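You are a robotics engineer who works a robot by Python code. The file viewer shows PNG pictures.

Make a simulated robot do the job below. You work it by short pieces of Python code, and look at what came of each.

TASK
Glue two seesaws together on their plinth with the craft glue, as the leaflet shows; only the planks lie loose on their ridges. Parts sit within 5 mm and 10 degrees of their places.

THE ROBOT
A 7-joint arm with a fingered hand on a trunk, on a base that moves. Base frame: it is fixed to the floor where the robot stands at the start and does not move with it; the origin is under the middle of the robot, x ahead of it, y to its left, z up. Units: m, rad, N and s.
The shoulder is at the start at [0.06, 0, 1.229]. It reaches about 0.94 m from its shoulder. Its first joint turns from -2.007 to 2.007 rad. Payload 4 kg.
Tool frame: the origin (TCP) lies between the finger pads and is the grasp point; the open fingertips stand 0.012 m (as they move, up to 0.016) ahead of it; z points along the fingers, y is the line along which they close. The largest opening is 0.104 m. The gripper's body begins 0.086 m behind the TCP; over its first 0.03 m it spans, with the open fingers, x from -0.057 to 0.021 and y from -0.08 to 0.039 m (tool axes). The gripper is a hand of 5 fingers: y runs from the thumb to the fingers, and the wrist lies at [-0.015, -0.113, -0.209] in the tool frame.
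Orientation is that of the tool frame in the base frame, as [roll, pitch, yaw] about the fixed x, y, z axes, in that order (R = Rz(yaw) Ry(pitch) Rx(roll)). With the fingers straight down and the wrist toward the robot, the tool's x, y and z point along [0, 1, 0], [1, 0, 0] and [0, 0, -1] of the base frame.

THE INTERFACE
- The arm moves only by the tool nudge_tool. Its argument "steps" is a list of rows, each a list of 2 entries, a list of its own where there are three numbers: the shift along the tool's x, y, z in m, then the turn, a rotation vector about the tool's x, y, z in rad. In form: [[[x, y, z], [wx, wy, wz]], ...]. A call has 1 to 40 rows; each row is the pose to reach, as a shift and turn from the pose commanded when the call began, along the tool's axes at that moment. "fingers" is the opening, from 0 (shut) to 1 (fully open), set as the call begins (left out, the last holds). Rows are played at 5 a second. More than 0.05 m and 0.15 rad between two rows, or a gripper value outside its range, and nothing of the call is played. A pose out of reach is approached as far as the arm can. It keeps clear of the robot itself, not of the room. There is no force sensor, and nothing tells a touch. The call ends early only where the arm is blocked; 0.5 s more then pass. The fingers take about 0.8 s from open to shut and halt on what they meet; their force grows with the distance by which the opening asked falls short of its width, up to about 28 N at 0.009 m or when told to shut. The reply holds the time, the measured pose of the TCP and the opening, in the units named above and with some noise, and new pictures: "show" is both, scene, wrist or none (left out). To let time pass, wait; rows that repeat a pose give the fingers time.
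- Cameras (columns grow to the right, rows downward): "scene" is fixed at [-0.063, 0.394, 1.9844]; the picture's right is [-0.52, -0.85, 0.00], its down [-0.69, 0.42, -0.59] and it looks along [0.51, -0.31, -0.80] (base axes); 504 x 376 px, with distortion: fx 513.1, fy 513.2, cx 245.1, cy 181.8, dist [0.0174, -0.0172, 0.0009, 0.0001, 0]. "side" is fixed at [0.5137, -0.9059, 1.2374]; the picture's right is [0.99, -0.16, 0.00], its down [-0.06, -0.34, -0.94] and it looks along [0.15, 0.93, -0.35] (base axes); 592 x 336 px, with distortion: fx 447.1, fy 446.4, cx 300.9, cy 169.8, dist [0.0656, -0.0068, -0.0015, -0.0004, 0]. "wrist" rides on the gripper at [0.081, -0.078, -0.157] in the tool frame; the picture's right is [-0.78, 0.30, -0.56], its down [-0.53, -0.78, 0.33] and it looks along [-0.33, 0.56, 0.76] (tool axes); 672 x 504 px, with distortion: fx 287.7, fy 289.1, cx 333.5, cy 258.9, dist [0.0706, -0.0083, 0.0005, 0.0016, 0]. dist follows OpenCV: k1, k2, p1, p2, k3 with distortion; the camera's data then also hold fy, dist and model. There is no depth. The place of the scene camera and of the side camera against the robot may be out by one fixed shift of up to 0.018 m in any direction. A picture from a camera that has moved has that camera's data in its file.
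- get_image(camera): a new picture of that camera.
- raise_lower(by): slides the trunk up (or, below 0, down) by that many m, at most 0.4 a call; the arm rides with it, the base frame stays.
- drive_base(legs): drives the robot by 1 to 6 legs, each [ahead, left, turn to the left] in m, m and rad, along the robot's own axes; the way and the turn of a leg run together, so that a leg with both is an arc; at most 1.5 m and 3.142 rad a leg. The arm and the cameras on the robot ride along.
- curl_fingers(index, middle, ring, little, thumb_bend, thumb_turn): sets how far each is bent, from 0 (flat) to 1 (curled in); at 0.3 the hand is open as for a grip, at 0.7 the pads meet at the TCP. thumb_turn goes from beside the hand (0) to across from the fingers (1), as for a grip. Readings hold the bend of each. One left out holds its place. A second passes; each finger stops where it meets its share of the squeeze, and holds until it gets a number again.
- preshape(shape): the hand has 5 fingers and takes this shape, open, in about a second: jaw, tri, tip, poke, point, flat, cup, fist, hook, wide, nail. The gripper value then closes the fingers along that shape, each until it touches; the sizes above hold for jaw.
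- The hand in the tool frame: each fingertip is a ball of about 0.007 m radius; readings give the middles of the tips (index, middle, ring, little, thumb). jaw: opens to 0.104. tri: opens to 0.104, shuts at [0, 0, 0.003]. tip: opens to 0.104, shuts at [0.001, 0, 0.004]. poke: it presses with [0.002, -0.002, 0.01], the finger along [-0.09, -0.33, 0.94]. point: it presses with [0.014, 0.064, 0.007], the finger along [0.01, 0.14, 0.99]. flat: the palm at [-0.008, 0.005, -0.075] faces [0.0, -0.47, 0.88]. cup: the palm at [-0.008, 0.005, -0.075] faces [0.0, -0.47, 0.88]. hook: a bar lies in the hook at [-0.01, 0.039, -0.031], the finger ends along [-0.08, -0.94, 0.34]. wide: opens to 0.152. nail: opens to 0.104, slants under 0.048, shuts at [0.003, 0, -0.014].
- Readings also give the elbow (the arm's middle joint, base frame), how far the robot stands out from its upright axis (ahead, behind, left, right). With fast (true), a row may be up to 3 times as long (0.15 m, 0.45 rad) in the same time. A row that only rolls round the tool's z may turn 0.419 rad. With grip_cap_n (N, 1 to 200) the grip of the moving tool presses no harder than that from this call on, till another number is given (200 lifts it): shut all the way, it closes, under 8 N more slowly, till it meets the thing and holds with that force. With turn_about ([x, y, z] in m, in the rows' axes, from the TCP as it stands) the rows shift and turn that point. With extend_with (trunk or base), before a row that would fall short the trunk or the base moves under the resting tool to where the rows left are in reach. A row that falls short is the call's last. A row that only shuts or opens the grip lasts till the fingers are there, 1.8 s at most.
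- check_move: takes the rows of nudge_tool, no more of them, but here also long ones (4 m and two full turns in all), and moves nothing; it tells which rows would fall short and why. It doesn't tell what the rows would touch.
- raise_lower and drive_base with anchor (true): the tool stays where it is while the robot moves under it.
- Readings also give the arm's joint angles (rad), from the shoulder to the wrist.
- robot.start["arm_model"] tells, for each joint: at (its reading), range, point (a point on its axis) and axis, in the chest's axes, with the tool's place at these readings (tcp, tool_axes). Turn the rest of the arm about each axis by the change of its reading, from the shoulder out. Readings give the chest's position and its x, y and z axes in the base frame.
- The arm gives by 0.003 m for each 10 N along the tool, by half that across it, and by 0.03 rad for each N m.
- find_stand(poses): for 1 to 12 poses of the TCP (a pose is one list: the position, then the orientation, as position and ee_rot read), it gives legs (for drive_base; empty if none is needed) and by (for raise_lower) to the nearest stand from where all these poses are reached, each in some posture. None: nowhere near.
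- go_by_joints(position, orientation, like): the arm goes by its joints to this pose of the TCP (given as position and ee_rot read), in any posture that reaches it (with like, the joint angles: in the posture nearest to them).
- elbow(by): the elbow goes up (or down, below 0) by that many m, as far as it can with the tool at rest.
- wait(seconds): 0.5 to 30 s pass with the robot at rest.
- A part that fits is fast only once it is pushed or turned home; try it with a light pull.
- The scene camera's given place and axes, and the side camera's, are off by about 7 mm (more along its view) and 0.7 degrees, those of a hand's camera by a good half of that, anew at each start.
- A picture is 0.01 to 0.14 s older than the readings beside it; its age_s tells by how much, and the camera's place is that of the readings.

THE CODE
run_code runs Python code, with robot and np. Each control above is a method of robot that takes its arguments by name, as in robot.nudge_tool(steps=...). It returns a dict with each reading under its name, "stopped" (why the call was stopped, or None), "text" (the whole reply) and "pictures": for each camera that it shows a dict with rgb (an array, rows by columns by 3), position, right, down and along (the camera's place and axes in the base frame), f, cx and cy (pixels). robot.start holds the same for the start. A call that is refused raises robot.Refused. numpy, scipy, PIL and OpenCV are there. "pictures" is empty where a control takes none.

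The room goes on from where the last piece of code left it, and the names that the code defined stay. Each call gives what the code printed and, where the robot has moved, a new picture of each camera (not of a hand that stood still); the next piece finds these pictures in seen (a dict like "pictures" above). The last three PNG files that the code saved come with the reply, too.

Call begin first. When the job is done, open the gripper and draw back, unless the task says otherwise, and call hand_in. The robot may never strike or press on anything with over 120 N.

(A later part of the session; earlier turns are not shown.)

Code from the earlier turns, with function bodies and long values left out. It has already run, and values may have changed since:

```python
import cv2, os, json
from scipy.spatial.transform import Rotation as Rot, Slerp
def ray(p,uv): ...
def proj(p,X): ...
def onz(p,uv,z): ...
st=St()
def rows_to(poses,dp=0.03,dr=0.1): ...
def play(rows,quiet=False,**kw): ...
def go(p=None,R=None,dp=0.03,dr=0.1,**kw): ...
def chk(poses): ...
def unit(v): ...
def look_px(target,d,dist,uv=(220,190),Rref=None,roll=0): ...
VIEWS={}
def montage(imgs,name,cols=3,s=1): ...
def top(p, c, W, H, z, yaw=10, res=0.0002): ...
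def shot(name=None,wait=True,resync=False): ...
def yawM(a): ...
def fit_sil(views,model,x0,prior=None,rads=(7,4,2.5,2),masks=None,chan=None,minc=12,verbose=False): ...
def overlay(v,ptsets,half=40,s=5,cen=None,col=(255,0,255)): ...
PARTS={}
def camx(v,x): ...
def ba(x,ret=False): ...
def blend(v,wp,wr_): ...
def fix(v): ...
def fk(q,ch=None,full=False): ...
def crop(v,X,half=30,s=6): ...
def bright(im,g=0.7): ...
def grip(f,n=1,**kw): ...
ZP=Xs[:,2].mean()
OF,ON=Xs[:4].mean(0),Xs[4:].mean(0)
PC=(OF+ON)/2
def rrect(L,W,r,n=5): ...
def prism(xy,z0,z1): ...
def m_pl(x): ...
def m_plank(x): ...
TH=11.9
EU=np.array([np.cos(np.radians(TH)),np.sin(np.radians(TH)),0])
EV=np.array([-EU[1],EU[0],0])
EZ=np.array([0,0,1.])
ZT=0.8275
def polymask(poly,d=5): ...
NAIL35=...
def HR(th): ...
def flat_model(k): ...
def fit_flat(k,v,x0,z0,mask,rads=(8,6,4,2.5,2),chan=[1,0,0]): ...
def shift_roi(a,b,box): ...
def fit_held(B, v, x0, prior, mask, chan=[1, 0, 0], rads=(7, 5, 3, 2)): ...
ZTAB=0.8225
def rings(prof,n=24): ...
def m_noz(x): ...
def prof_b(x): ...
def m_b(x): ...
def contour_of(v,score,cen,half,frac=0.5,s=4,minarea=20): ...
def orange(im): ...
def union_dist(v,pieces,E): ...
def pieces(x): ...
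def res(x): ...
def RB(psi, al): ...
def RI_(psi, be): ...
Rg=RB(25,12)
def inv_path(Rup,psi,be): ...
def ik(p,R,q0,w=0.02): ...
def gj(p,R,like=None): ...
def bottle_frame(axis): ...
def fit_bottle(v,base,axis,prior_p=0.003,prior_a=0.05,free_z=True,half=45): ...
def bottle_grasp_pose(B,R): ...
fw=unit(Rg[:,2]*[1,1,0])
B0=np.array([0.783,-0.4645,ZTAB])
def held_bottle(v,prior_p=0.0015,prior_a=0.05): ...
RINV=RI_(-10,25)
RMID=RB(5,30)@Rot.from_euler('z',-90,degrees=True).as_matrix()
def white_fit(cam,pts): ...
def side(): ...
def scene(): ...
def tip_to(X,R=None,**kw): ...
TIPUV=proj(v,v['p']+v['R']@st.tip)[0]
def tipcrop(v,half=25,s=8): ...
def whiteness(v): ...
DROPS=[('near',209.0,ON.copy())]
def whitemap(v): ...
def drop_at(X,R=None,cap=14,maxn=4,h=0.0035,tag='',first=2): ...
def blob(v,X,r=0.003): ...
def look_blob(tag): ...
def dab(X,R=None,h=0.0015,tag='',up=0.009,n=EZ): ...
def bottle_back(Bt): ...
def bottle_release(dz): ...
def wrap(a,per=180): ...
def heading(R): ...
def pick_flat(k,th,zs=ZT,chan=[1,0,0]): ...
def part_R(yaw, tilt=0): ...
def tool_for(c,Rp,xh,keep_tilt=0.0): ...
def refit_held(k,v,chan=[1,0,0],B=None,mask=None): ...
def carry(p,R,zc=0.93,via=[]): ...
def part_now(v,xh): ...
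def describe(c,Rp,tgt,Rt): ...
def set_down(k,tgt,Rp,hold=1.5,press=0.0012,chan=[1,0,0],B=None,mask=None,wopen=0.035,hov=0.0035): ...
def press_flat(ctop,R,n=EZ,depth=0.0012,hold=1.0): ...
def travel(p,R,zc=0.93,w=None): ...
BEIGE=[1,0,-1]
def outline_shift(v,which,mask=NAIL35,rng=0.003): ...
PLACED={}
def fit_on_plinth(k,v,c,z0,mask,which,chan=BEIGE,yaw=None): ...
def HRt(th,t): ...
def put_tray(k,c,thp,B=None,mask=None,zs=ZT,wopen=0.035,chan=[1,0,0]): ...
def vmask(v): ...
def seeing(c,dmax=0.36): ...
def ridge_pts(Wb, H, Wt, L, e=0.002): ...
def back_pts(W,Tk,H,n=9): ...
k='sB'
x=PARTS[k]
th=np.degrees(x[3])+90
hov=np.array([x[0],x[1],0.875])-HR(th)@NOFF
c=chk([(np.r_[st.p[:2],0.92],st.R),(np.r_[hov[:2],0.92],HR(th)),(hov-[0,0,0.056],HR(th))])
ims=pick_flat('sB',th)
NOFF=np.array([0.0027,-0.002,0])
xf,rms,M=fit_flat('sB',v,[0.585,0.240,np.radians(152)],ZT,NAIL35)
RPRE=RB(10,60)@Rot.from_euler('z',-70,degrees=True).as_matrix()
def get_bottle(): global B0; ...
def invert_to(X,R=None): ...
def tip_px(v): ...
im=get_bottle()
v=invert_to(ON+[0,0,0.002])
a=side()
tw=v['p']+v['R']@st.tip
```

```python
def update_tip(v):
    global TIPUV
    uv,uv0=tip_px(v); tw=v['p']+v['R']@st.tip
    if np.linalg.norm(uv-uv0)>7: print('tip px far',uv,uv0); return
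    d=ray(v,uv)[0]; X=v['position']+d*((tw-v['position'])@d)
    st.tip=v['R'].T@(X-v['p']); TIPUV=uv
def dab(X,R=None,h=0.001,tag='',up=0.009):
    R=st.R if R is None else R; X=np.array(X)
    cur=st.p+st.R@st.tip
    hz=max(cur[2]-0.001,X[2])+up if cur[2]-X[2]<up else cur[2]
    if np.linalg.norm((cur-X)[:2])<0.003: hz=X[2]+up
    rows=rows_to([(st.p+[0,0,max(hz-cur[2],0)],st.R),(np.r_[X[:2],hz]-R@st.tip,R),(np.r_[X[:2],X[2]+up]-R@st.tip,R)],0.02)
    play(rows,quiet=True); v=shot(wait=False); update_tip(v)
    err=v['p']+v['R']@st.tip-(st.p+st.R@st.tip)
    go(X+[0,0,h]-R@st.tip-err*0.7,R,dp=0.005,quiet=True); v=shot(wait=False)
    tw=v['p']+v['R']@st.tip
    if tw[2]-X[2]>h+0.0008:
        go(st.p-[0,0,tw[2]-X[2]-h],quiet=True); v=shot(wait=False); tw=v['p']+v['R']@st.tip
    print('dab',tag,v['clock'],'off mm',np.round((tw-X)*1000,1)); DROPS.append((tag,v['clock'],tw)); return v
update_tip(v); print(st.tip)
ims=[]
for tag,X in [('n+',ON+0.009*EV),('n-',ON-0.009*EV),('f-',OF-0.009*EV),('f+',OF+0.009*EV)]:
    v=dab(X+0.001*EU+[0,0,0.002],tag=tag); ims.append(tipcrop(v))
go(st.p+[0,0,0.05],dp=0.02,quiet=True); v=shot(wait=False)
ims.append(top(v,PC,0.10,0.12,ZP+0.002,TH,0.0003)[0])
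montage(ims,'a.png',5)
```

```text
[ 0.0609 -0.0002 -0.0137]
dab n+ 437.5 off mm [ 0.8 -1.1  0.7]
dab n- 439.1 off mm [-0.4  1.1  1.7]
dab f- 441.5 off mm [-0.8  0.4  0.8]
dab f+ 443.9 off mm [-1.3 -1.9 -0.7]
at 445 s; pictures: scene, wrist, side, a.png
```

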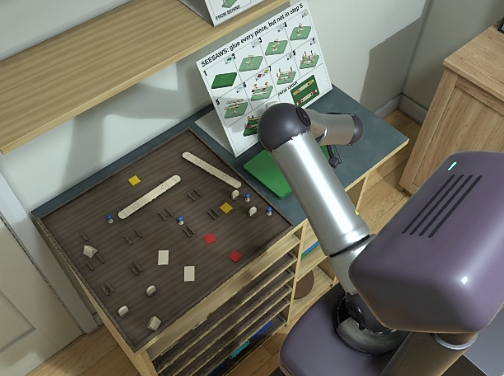

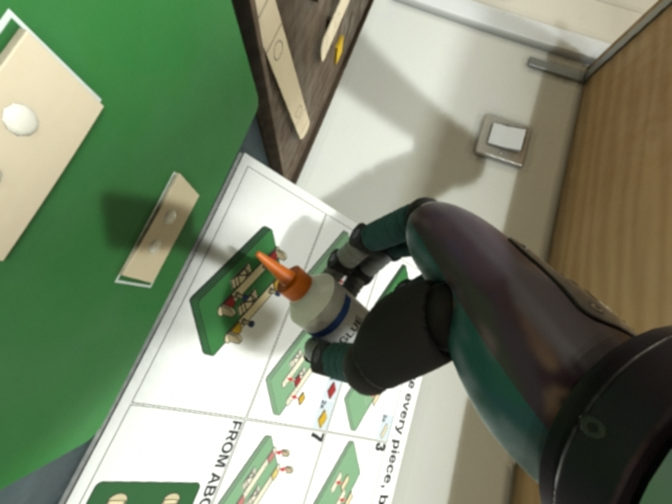

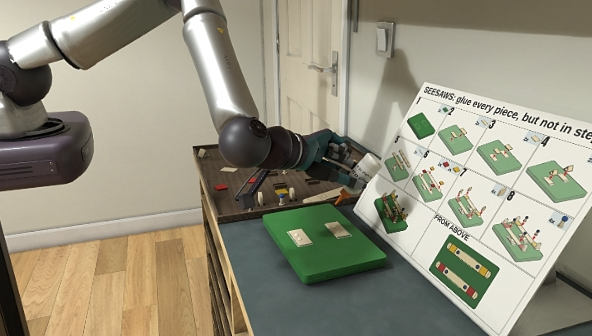

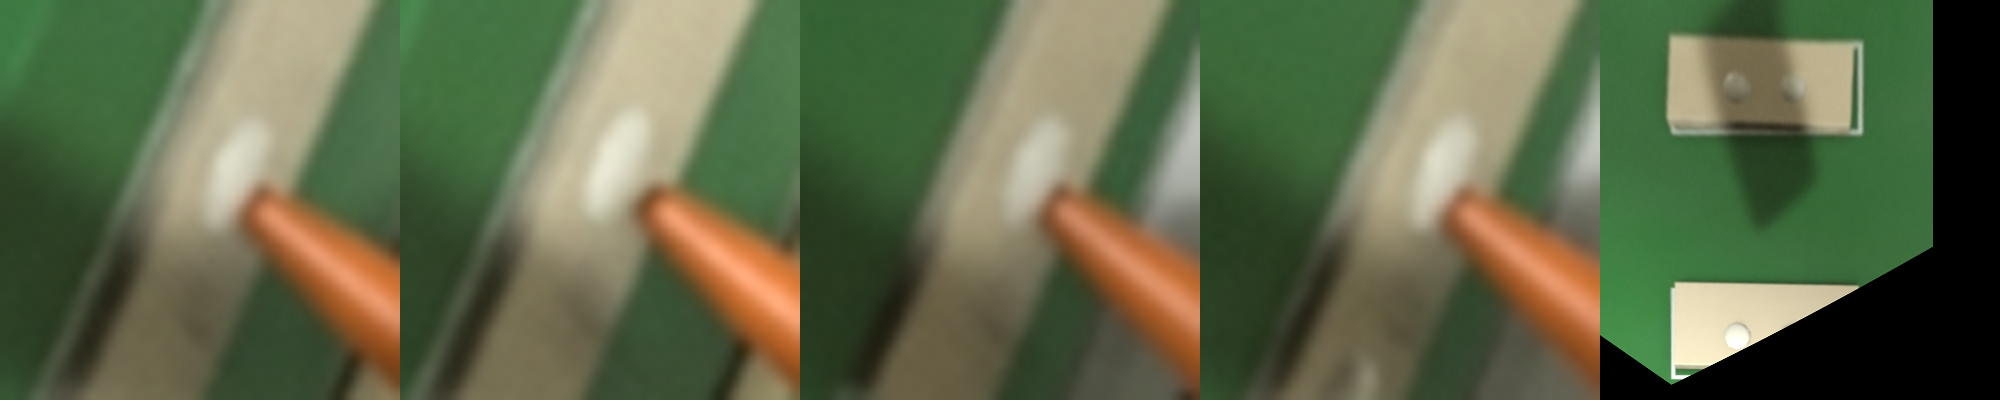

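```python
def return_bottle():
    global B0
    pgz=bottle_grasp_pose(B0,Rg); pgz[2]=st.zgrasp
    a=st.p.copy(); a[2]=max(a[2],0.95)
    path=[(a,st.R),(np.array([0.645,-0.26,1.02]),RMID),(np.array([0.67,-0.36,1.02]),RB(15,20)),(pgz+[-0.02,0,0.07],Rg)]
    c=chk(path); assert c.startswith('every'),c
    rows=rows_to(path,0.04,0.14)+[(pgz+[-0.012,0,0.047],Rg),(pgz+[-0.004,0,0.027],Rg),(pgz+[0,0,0.012],Rg)]
    r=play(rows,quiet=True); assert st.ok
    v=shot(wait=False,resync=True); hb=held_bottle(v); ax=v['R']@hb[1]; b=v['p']+v['R']@(hb[0]-0.11*hb[1])
    print('base',b,'axis',ax,'dz',v['p'][2]-st.zgrasp); assert ax[2]>0.99
    return bottle_release(v['p'][2]-st.zgrasp+0.0003)
def to_tray(hov,R,w=0.035,shape='nail',check_extra=[]):
    st.last=robot.preshape(shape=shape)
    path=[(np.array([0.60,-0.25,1.02]),RPRE),(np.r_[hov[:2],0.93],R),(hov,R)]
    c=chk(path+check_extra); assert c.startswith('every'),c
    return play(rows_to(path[:2],0.045,0.14)+[((np.r_[hov[:2],0.93]*a+hov*(1-a)),R) for a in (0.6,0.25,0)],fingers=w/0.104,quiet=True)
def place_flat(k,tgt,Rp,side_off,chan=BEIGE,which=None,hold=1.5):
    pt,Rt=tool_for(tgt,Rp,st.xh)
    r=carry(pt+[0,0,0.012]+side_off,Rt); v=shot(wait=False,resync=True)
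    xh,rms,M=refit_held(k,v,chan=chan); print('in hand',np.round(xh[:3]*1000,1),np.round(np.degrees(xh[3:]),1),rms); assert rms[0][0]>25
    st.xh=xh; im0=overlay(v,[M],60,4)
    pt,Rt=tool_for(tgt,Rp,st.xh); go(pt+[0,0,0.012],Rt,dp=0.02,quiet=True)
    go(pt+[0,0,0.004],Rt,dp=0.005,quiet=True); v=shot(wait=False); err=v['p']-st.p
    c,Rq=part_now(v,st.xh); im1=overlay(v,[flat_model(k)[2]@Rq.T+c],60,4); print('hover',describe(c,Rq,tgt,Rp))
    go(pt-[0,0,0.0008]-0.7*err,Rt,dp=0.0025,quiet=True)
    robot.wait(seconds=hold); v=shot(); c,Rq=part_now(v,st.xh); print('down t',v['clock'],describe(c,Rq,tgt,Rp))
    im2=overlay(v,[flat_model(k)[2]@Rq.T+c],60,4)
    grip(0.035/0.104); go(st.p+[0,0,0.012],dp=0.006,quiet=True)
    return [im0,im1,im2]
imb=return_bottle()
k='sA'; x=PARTS[k]; th=np.degrees(x[3])+90
to_tray(np.array([x[0],x[1],0.865])-HR(th)@NOFF,HR(th))
ims=pick_flat(k,th); assert abs(st.last['gripper_width']-0.019)<0.004
tN=np.r_[(ON[:2]+PLACED['lB'][:2])/2,ZP+0.002]; tF=np.r_[(OF[:2]+PLACED['lA'][:2])/2,ZP+0.002]
ims+=place_flat(k,tN,part_R(TH-0.5),0.055*EV)
v=press_flat(tN+[0,0,0.002],st.R); ims.append(crop(v,tN,60,4))
montage(ims,'a.png',3); montage([imb],'b.png',1,0.6)
```

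```text
base [ 0.785  -0.463   0.8351] axis [-0.0525 -0.0206  0.9984] dz 0.013741026071825702
bottle at [ 0.7788 -0.4636  0.8222] [-0.0008  0.0001  1.    ] 0.3322985334544626 t 455.9
seen [0.5115 0.2046] [-0.5 -1.1] -28.6 [(83, 0.15)]
held t 469.8 w 0.0188 [ 2.5 -0.5 -6.5] [-0.1 -0.6  1.6] [(79, 0.11)]
in hand [ 2.7 -0.5 -6.6] [-3.4  0.3  0.3] [(60, 0.14)]
hover off(along,across,up) mm [-1.6 -0.3  4.4] rot(roll,pitch,yaw) [-3.2 -0.4 -0.2]
down t 479.6 off(along,across,up) mm [-0.9 -0.7 -0.1] rot(roll,pitch,yaw) [-3.3 -0.4 -0.2]
press t 486.6 sink err 0.7 meas vs surface 0.0
at 488 s; pictures: scene, wrist, side, a.png, b.png
```

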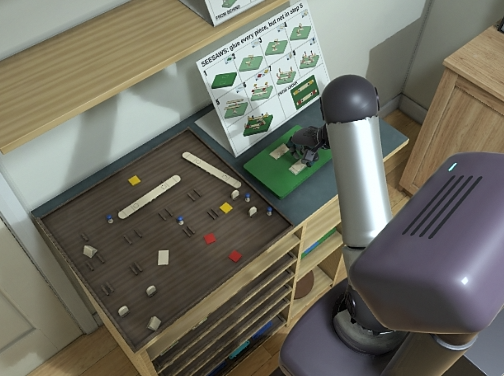

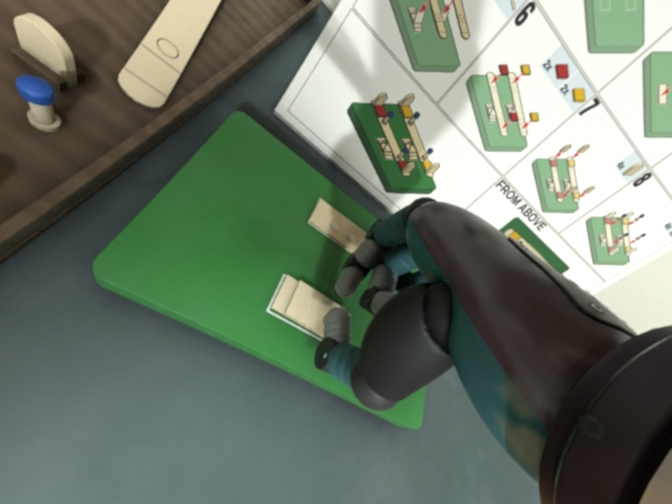

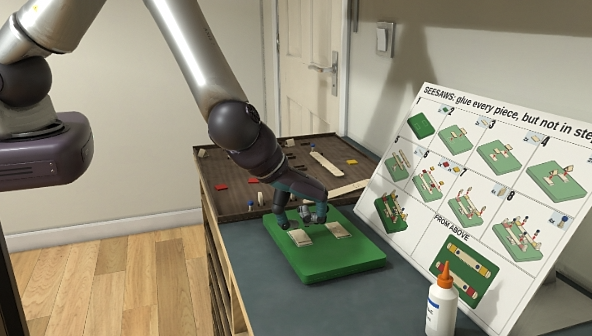

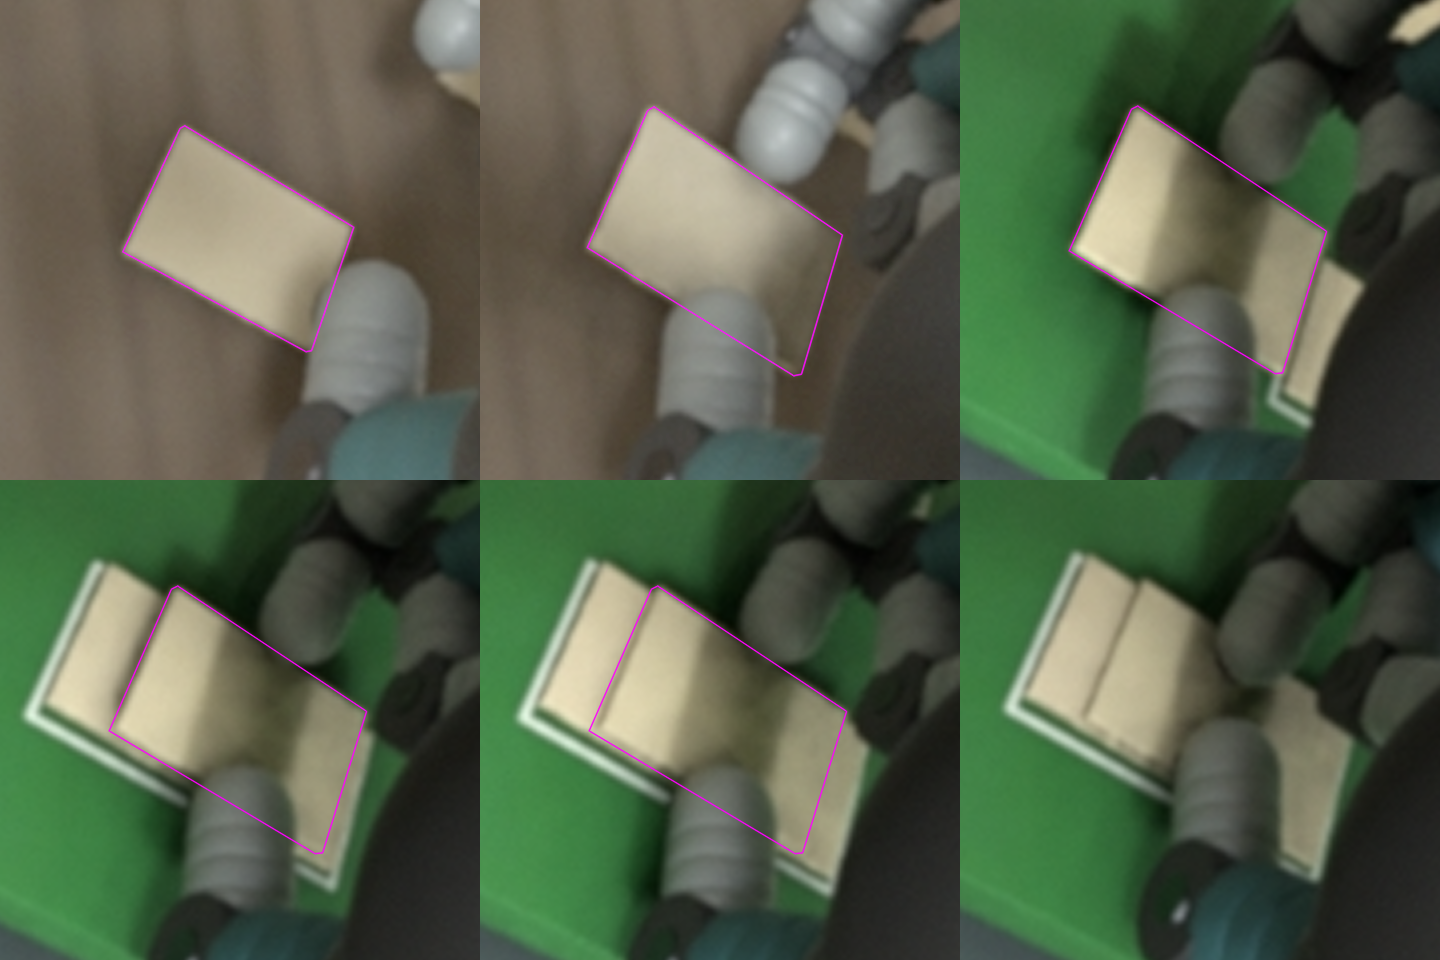

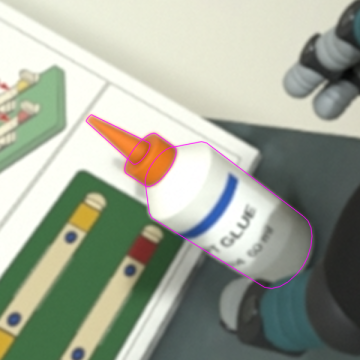

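```python
k='sB'; x=PARTS[k]; th=np.degrees(x[3])+90
travel(np.array([x[0],x[1],0.865])-HR(th)@NOFF,HR(th),zc=0.91,w=0.035)
ims=pick_flat(k,th); assert abs(st.last['gripper_width']-0.019)<0.004
ims+=place_flat(k,tF,part_R(TH-1.0),0.055*EV)
v=press_flat(tF+[0,0,0.002],st.R); ims.append(crop(v,tF,60,4))
def overview(name,dist=0.23,d=(0.25,-0.05,-1),c=None,uv=(190,290),yaw=None):
    pp,RR=look_px(PC if c is None else c,d,dist,uv=uv,Rref=HR(TH if yaw is None else yaw))
    a=st.p.copy(); a[2]=max(a[2],pp[2]); play(rows_to([(a,st.R),(pp,RR)],0.03,0.12),quiet=True); v=shot(name,resync=True); v['mask']=NAIL35; return v
v=overview('s3')
montage(ims,'a.png',3,0.9); montage([top(v,PC,0.10,0.13,ZP+0.004,TH,0.00015)[0]],'b.png',1)
```

```text
seen [0.5866 0.2397] [0.4 1.2] -28.4 [(97, 0.23)]
held t 497.2 w 0.0183 [ 2.6 -3.7 -6.4] [-0.5 -1.2  1.7] [(80, 0.09)]
in hand [ 2.5 -3.4 -6.5] [-1.8 -0.3 -0.2] [(58, 0.11)]
hover off(along,across,up) mm [-0.4 -0.3  4.3] rot(roll,pitch,yaw) [-1.6 -0.  -0. ]
down t 507.5 off(along,across,up) mm [0.3 0.9 0.2] rot(roll,pitch,yaw) [-1.7 -0.   0. ]
press t 514.1 sink err -0.1 meas vs surface -0.9
at 517 s; pictures: scene, wrist, side, a.png, b.png
```

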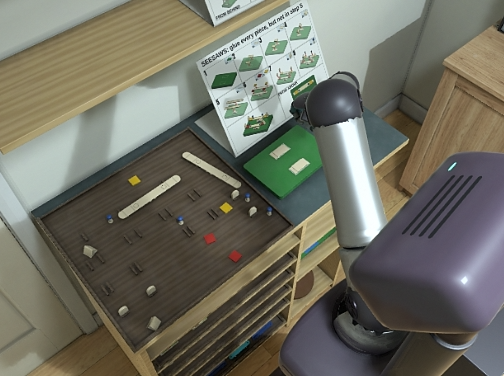

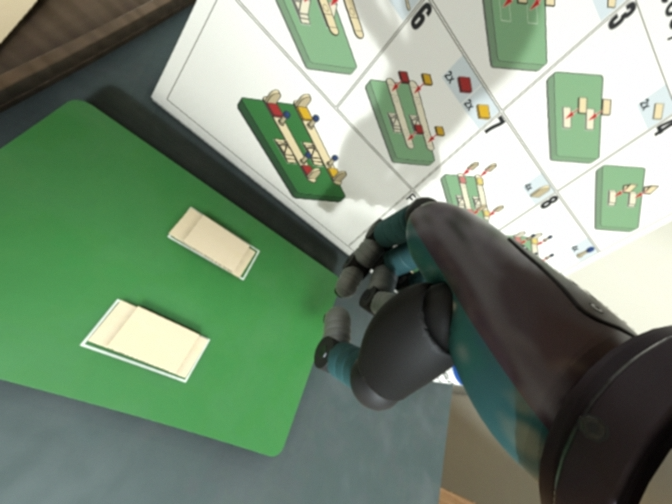

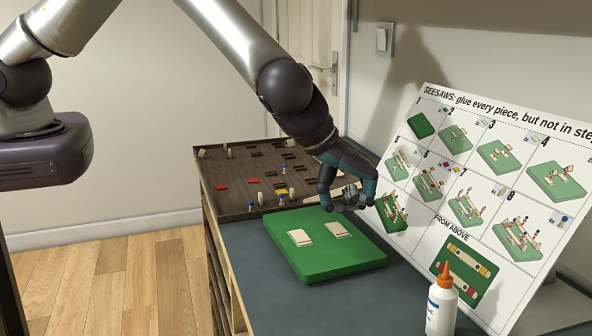

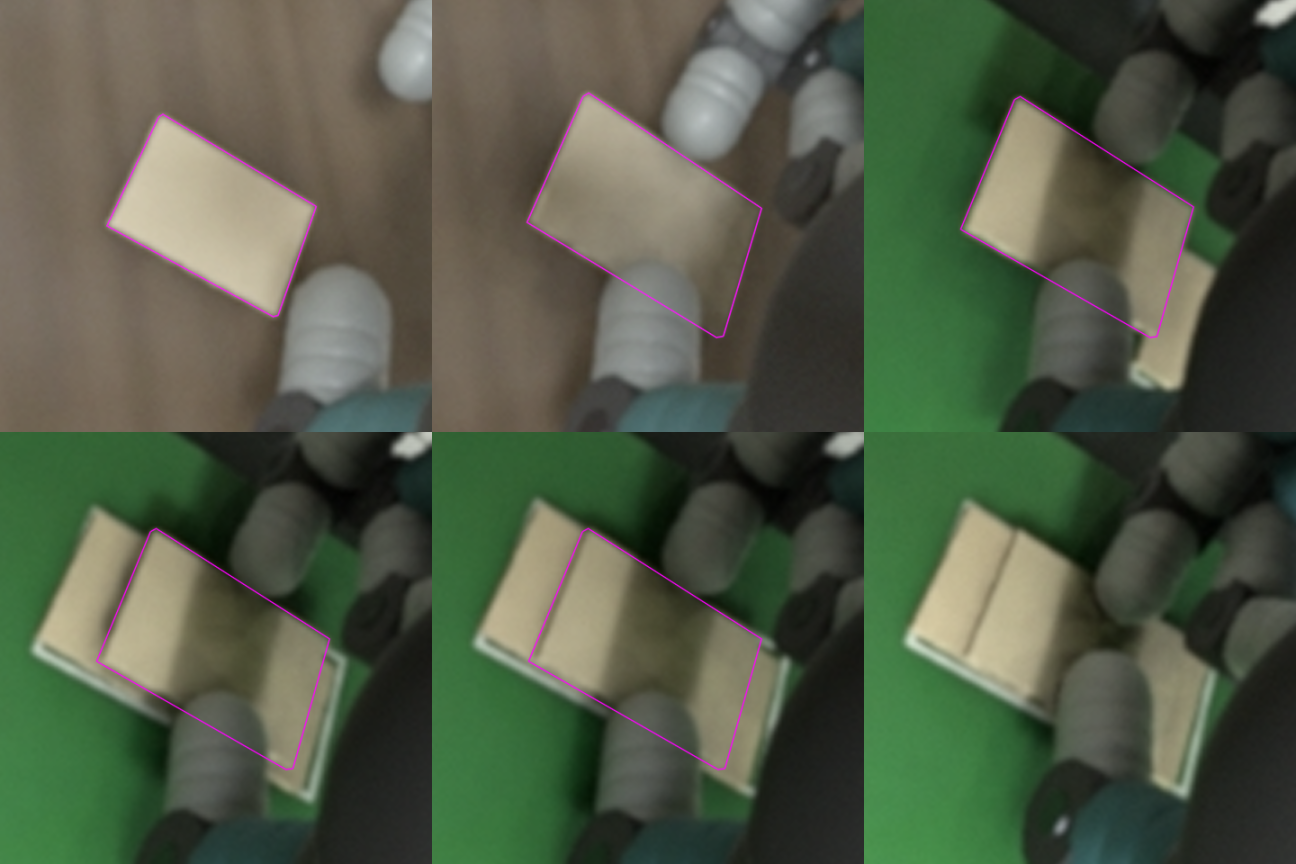

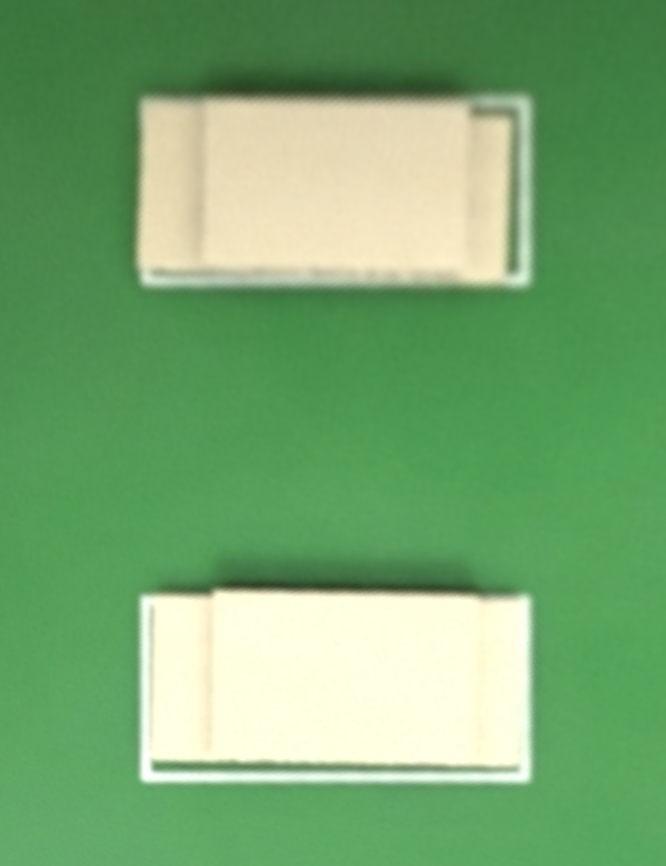

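```python
def tipmask(v,grow=1):
    m=np.zeros((504,672),'u1'); t=v['tips']
    P=lambda q: tuple(int(a) for a in np.round(proj(v,v['p']+v['R']@np.array(q))[0]))
    i0=P(t[0]); t0=P(t[4])
    cv2.line(m,i0,(i0[0]+18,i0[1]-26),1,25+2*grow); cv2.line(m,(i0[0]+18,i0[1]-26),(415,212),1,30+2*grow)
    cv2.circle(m,(374,297),14+grow,1,-1); cv2.circle(m,(386,273),16+grow,1,-1)
    cv2.circle(m,t0,13+grow,1,-1); cv2.line(m,(t0[0]+4,t0[1]+9),(355,365),1,33+2*grow)
    cv2.fillPoly(m,[np.array([(341,355),(358,313),(380,290),(380,235),(420,195),(440,197),(520,232),(672,330),(672,504),(535,504),(445,357),(385,399),(358,395)])],1)
    return m
RG=ridge_pts(0.025,0.0197,0.003,0.025)
TOFF=np.array([0.0,-0.0005,0.0035])
def fit_stand(B,v,x0,z0,rads=(8,6,4,2.5,2),chan=[1,0,0],mask=None,minc=12):
    model=lambda x: B@yawM(x[2]).T+[x[0],x[1],z0]
    x,rms=fit_sil([v],model,x0,prior=[.01,.01,.3],masks=tipmask(v) if mask is None else mask,chan=chan,rads=rads,minc=minc)
    return x,rms,model(x)
def showmask(v,m): 
    im=v['rgb'].copy(); cs,_=cv2.findContours(m,cv2.RETR_LIST,cv2.CHAIN_APPROX_NONE); cv2.drawContours(im,cs,-1,(0,255,255),1); return dict(v,rgb=im)
go(st.p+[-0.05,0.05,0.04]); st.last=robot.preshape(shape='tip')
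k='gA'; x=PARTS[k]; th=np.degrees(x[2])-90; R=HR(th)
hov=np.array([x[0],x[1],ZT+0.05])-R@TOFF
c=chk([(np.r_[hov[:2],0.94],R),(hov-[0,0,0.04],R)]); print(c.split('\n')[0]); assert c.startswith('every')
r=travel(hov,R,zc=0.94,w=0.037); v=shot('t11',resync=True); v['mask']=tipmask(v); print(r['joint angles'],v['tips'][[0,4]])
xf,rms,M=fit_stand(RG,v,x[:3],ZT); print(xf,np.degrees(xf[2]),rms,x[:3])
montage([bright(overlay(showmask(v,v['mask']),[M],100,5))],'a.png',1)
```

```text
t 518.4 pos [ 0.6497 -0.225   0.9479] err mm [ 0.7  0.3 -0.4] rot 0.0028 w 0.0097
every row is in reach
[-0.815, 1.094, -0.634, 1.234, -2.157, -0.398, 2.679] [[-0.001   0.0259  0.0033]
 [-0.0009 -0.026   0.0032]]
[0.6993 0.3882 2.0291] 116.26062748281264 [(77, 0.32)] [0.7006 0.3889 2.0525]
at 526 s; pictures: scene, wrist, side, a.png
```

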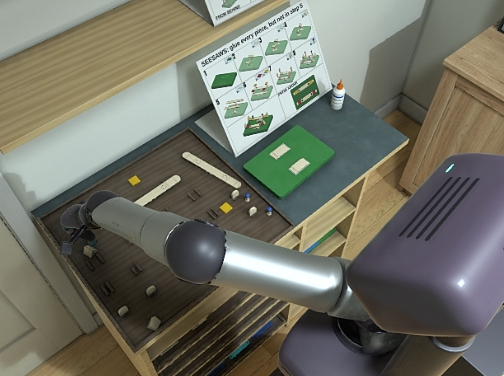

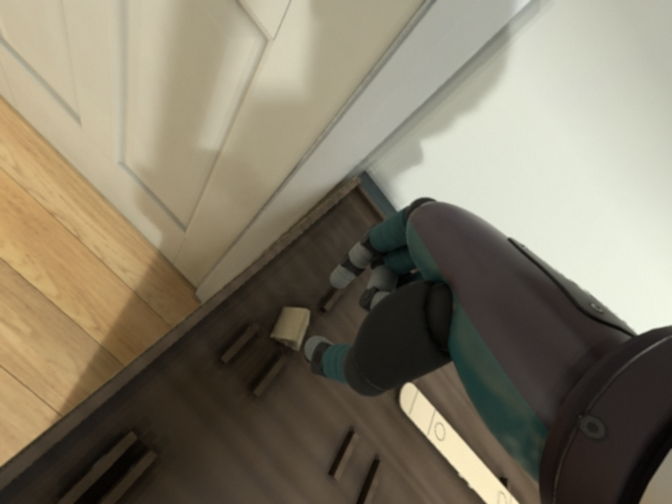

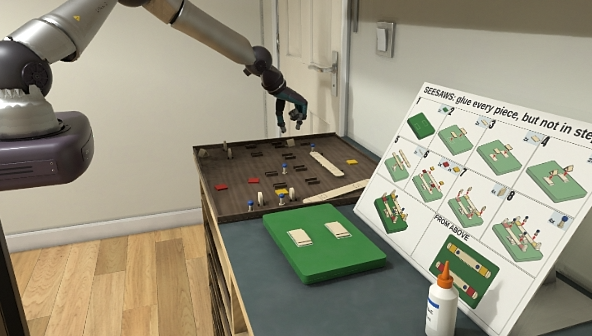

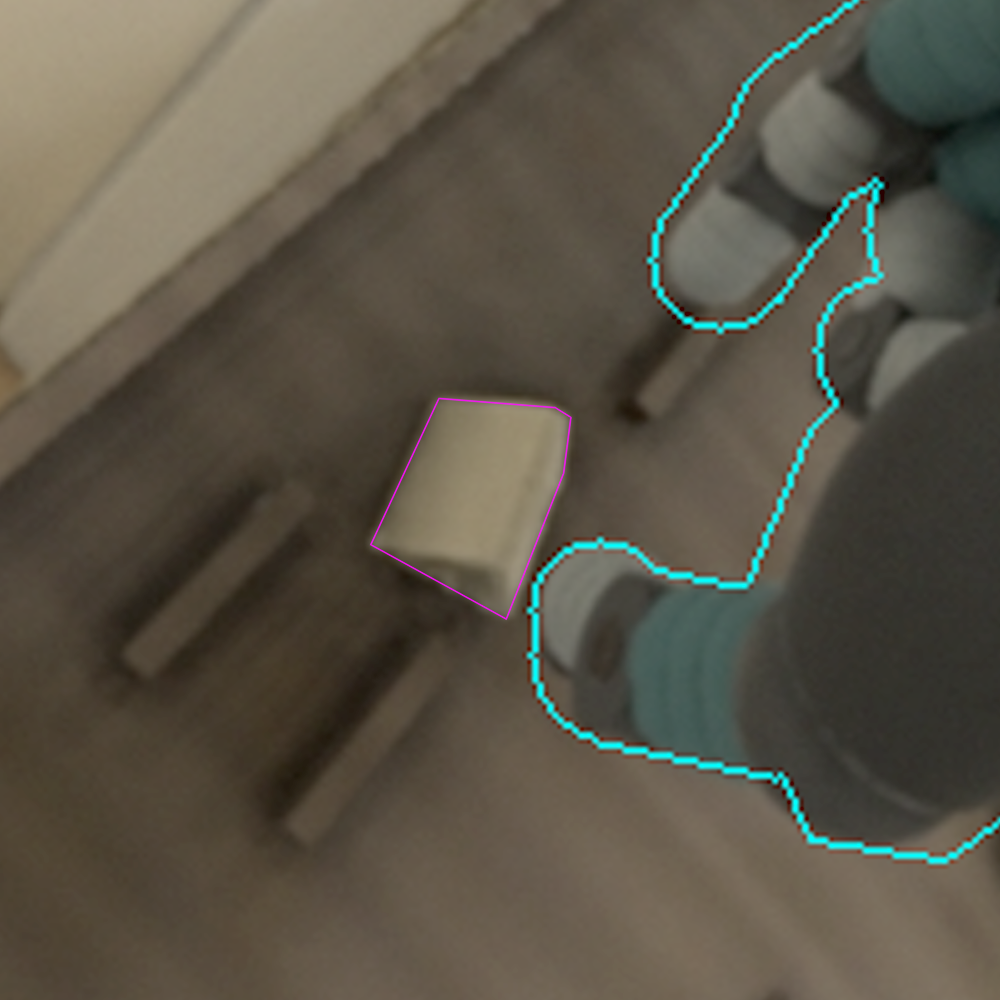

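```python
c=np.round(proj(v,M).mean(0)).astype(int)
pa=(np.array([445,652])/5+c-100); pb=(np.array([300,835])/5+c-100)
ims=[]
for z in (0.004,0.006,0.008):
    A,Bq=onz(v,[pa,pb],ZT+z); print(z,A,Bq,np.linalg.norm(A-Bq))
    ims.append(bright(overlay(VIEWS['t7'],[A[None],Bq[None]],45,6)))
for z in (0.004,0.006,0.008):
    A,Bq=onz(v,[pa,pb],ZT+z); ims.append(bright(overlay(VIEWS['t3'],[A[None],Bq[None]],30,9)))
montage(ims,'a.png',3)
R=HR(np.degrees(xf[2])-90); print('rail end in grasp frame',R.T@(onz(v,[pa],ZT+0.006)[0]-[xf[0],xf[1],ZT]))
```

```text
0.004 [0.6812 0.3752 0.8315] [0.6514 0.3707 0.8315] 0.030112650533522103
0.006 [0.6803 0.3757 0.8335] [0.6508 0.3713 0.8335] 0.029819366791499956
0.008 [0.6795 0.3762 0.8355] [0.6503 0.3718 0.8355] 0.029526083049477812
rail end in grasp frame [-0.0028 -0.0226 -0.006 ]
at 526 s; pictures: a.png
```

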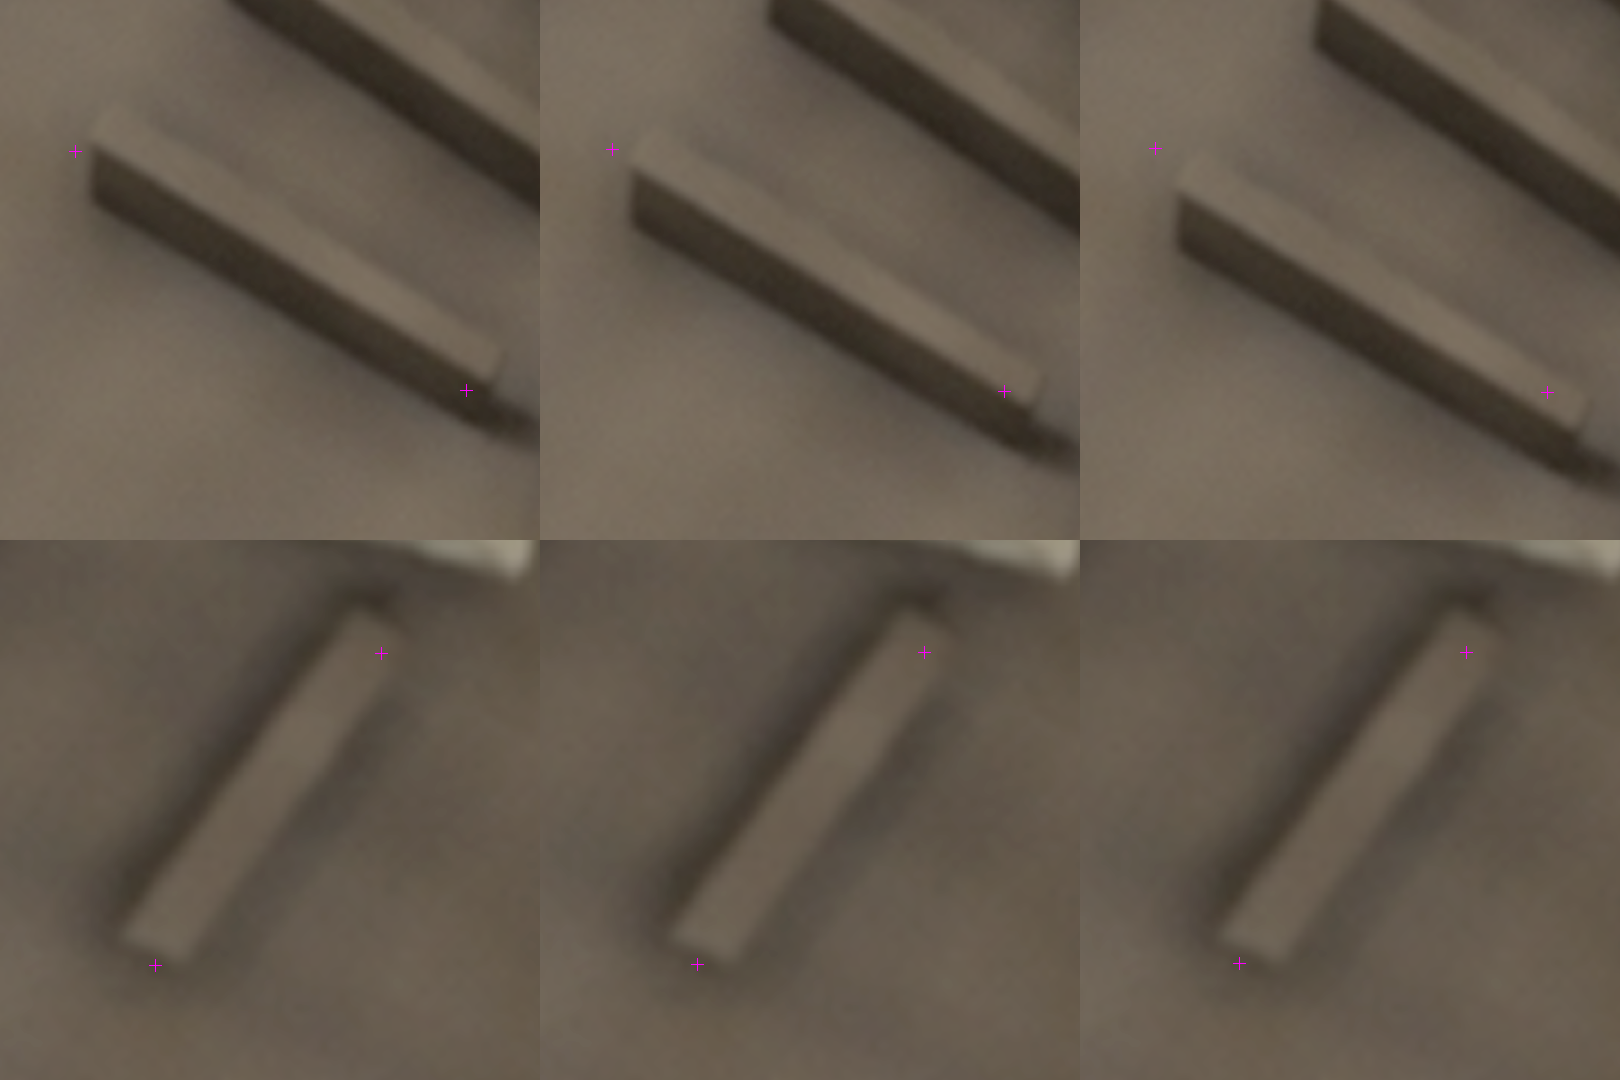

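```python
def servo(p,R,tol=0.0007,n=3,dp=0.006):
    # reach a pose by the blended reading
    go(p,R,dp=dp,quiet=True); v=shot(wait=False)
    for i in range(n):
        e=v['p']-p
        if np.linalg.norm(e)<tol: break
        go(st.p-0.8*e,R,quiet=True); v=shot(wait=False)
    return v
th=np.degrees(xf[2])-90; R=HR(th)
pgr=np.array([xf[0],xf[1],ZT+0.0135])-R@TOFF
v=servo(pgr+[0,0,0.016],R,tol=0.001)
xf2,rms,M=fit_stand(RG,v,xf,ZT,rads=(4,3,2)); print(xf2,np.degrees(xf2[2]),rms); im0=bright(overlay(v,[M],50,5))
st.p,st.R=v['p'],v['R']
pgr=np.array([xf2[0],xf2[1],ZT+0.0135])-R@TOFF
v=servo(pgr,R); xf3,rms,M=fit_stand(RG,v,xf2,ZT,rads=(3,2)); print('part in tool',R.T@(np.r_[xf3[:2],ZT]-v['p']),rms,v['tips'][[0,4]])
montage([im0,bright(overlay(v,[M],50,5))],'a.png',2,1.4)
```

```text
[0.6998 0.3884 2.0374] 116.73219569979248 [(71, 0.38)]
part in tool [ 0.     -0.0006  0.0187] [(80, 0.35)] [[-0.001   0.0259  0.0033]
 [ 0.0001 -0.0277  0.0028]]
at 531 s; pictures: scene, wrist, side, a.png
```

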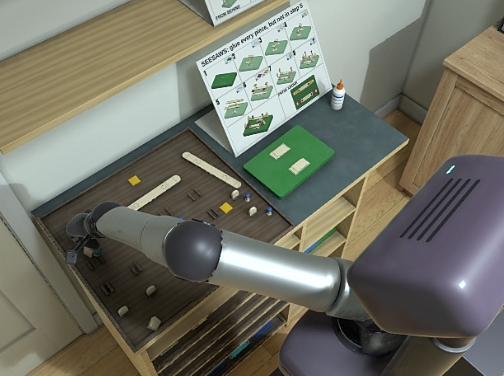

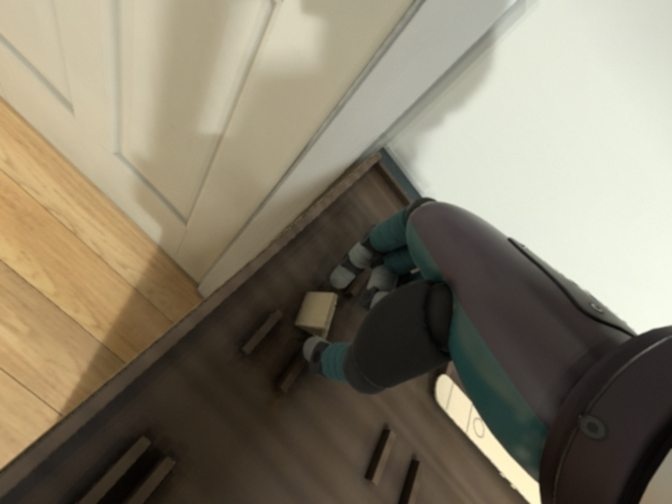

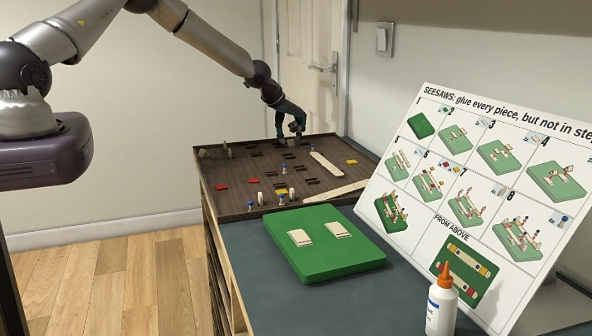

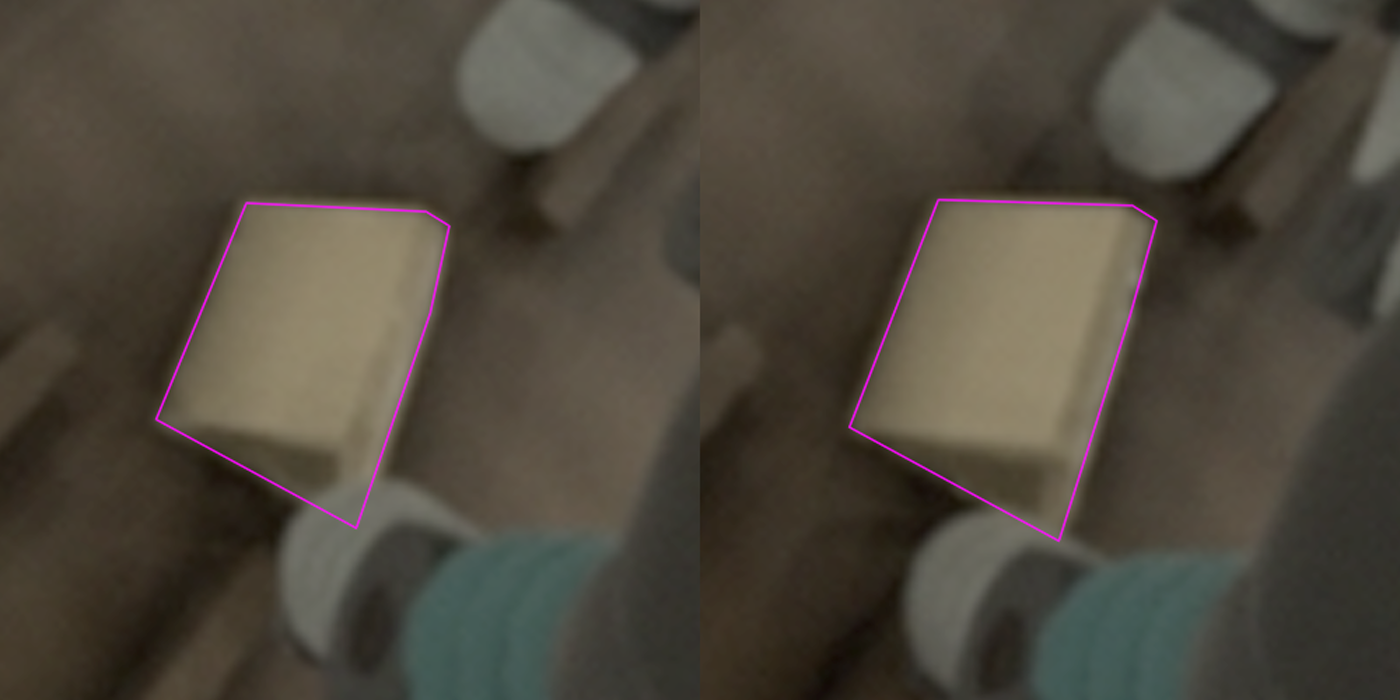

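```python
print('cmd-meas',(st.p-v['p'])*1000)
go(np.r_[pgr[:2],v['p'][2]+0.0003],R); v=shot(); print(v['p']-pgr,v['tips'][[0,4]])
r=grip(0,grip_cap_n=3); r=grip(0); v1=shot(); print(r['gripper_width'],v1['tips'][[0,4]])
r=go(st.p+[0,0,0.03],dp=0.006); v2=shot(resync=True)
xh,rms,M=fit_held(RG,v2,[0,-0.001,0.0187,0,0,0],[.004,.004,.003,.15,.15,.2],tipmask(v2)); print(r['gripper_width'],xh[:3]*1000,np.degrees(xh[3:]),rms); st.xh=xh
montage([bright(crop(v1,v1['p'],50,5)),bright(overlay(v2,[M],50,5))],'a.png',2,1.4)
```

```text
cmd-meas [ 0.0381 -1.6087 -4.6154]
t 531.4 pos [0.7002 0.388  0.8452] err mm [-0.  -0.6 -1.3] rot 0.003 w 0.0389
[-0.0005  0.0002  0.0019] [[-0.001   0.0259  0.0033]
 [ 0.     -0.0266  0.0042]]
0.0188 [[-0.0001  0.0162  0.0055]
 [-0.0003 -0.0204  0.0026]]
t 535.8 pos [0.7007 0.3888 0.8762] err mm [ 0.5  0.2 -0.3] rot 0.0058 w 0.0187
0.0187 [ 2.0947 -3.1881 16.6303] [ 1.4979  5.2256 -0.566 ] [(56, 0.1)]
at 536 s; pictures: scene, wrist, side, a.png
```

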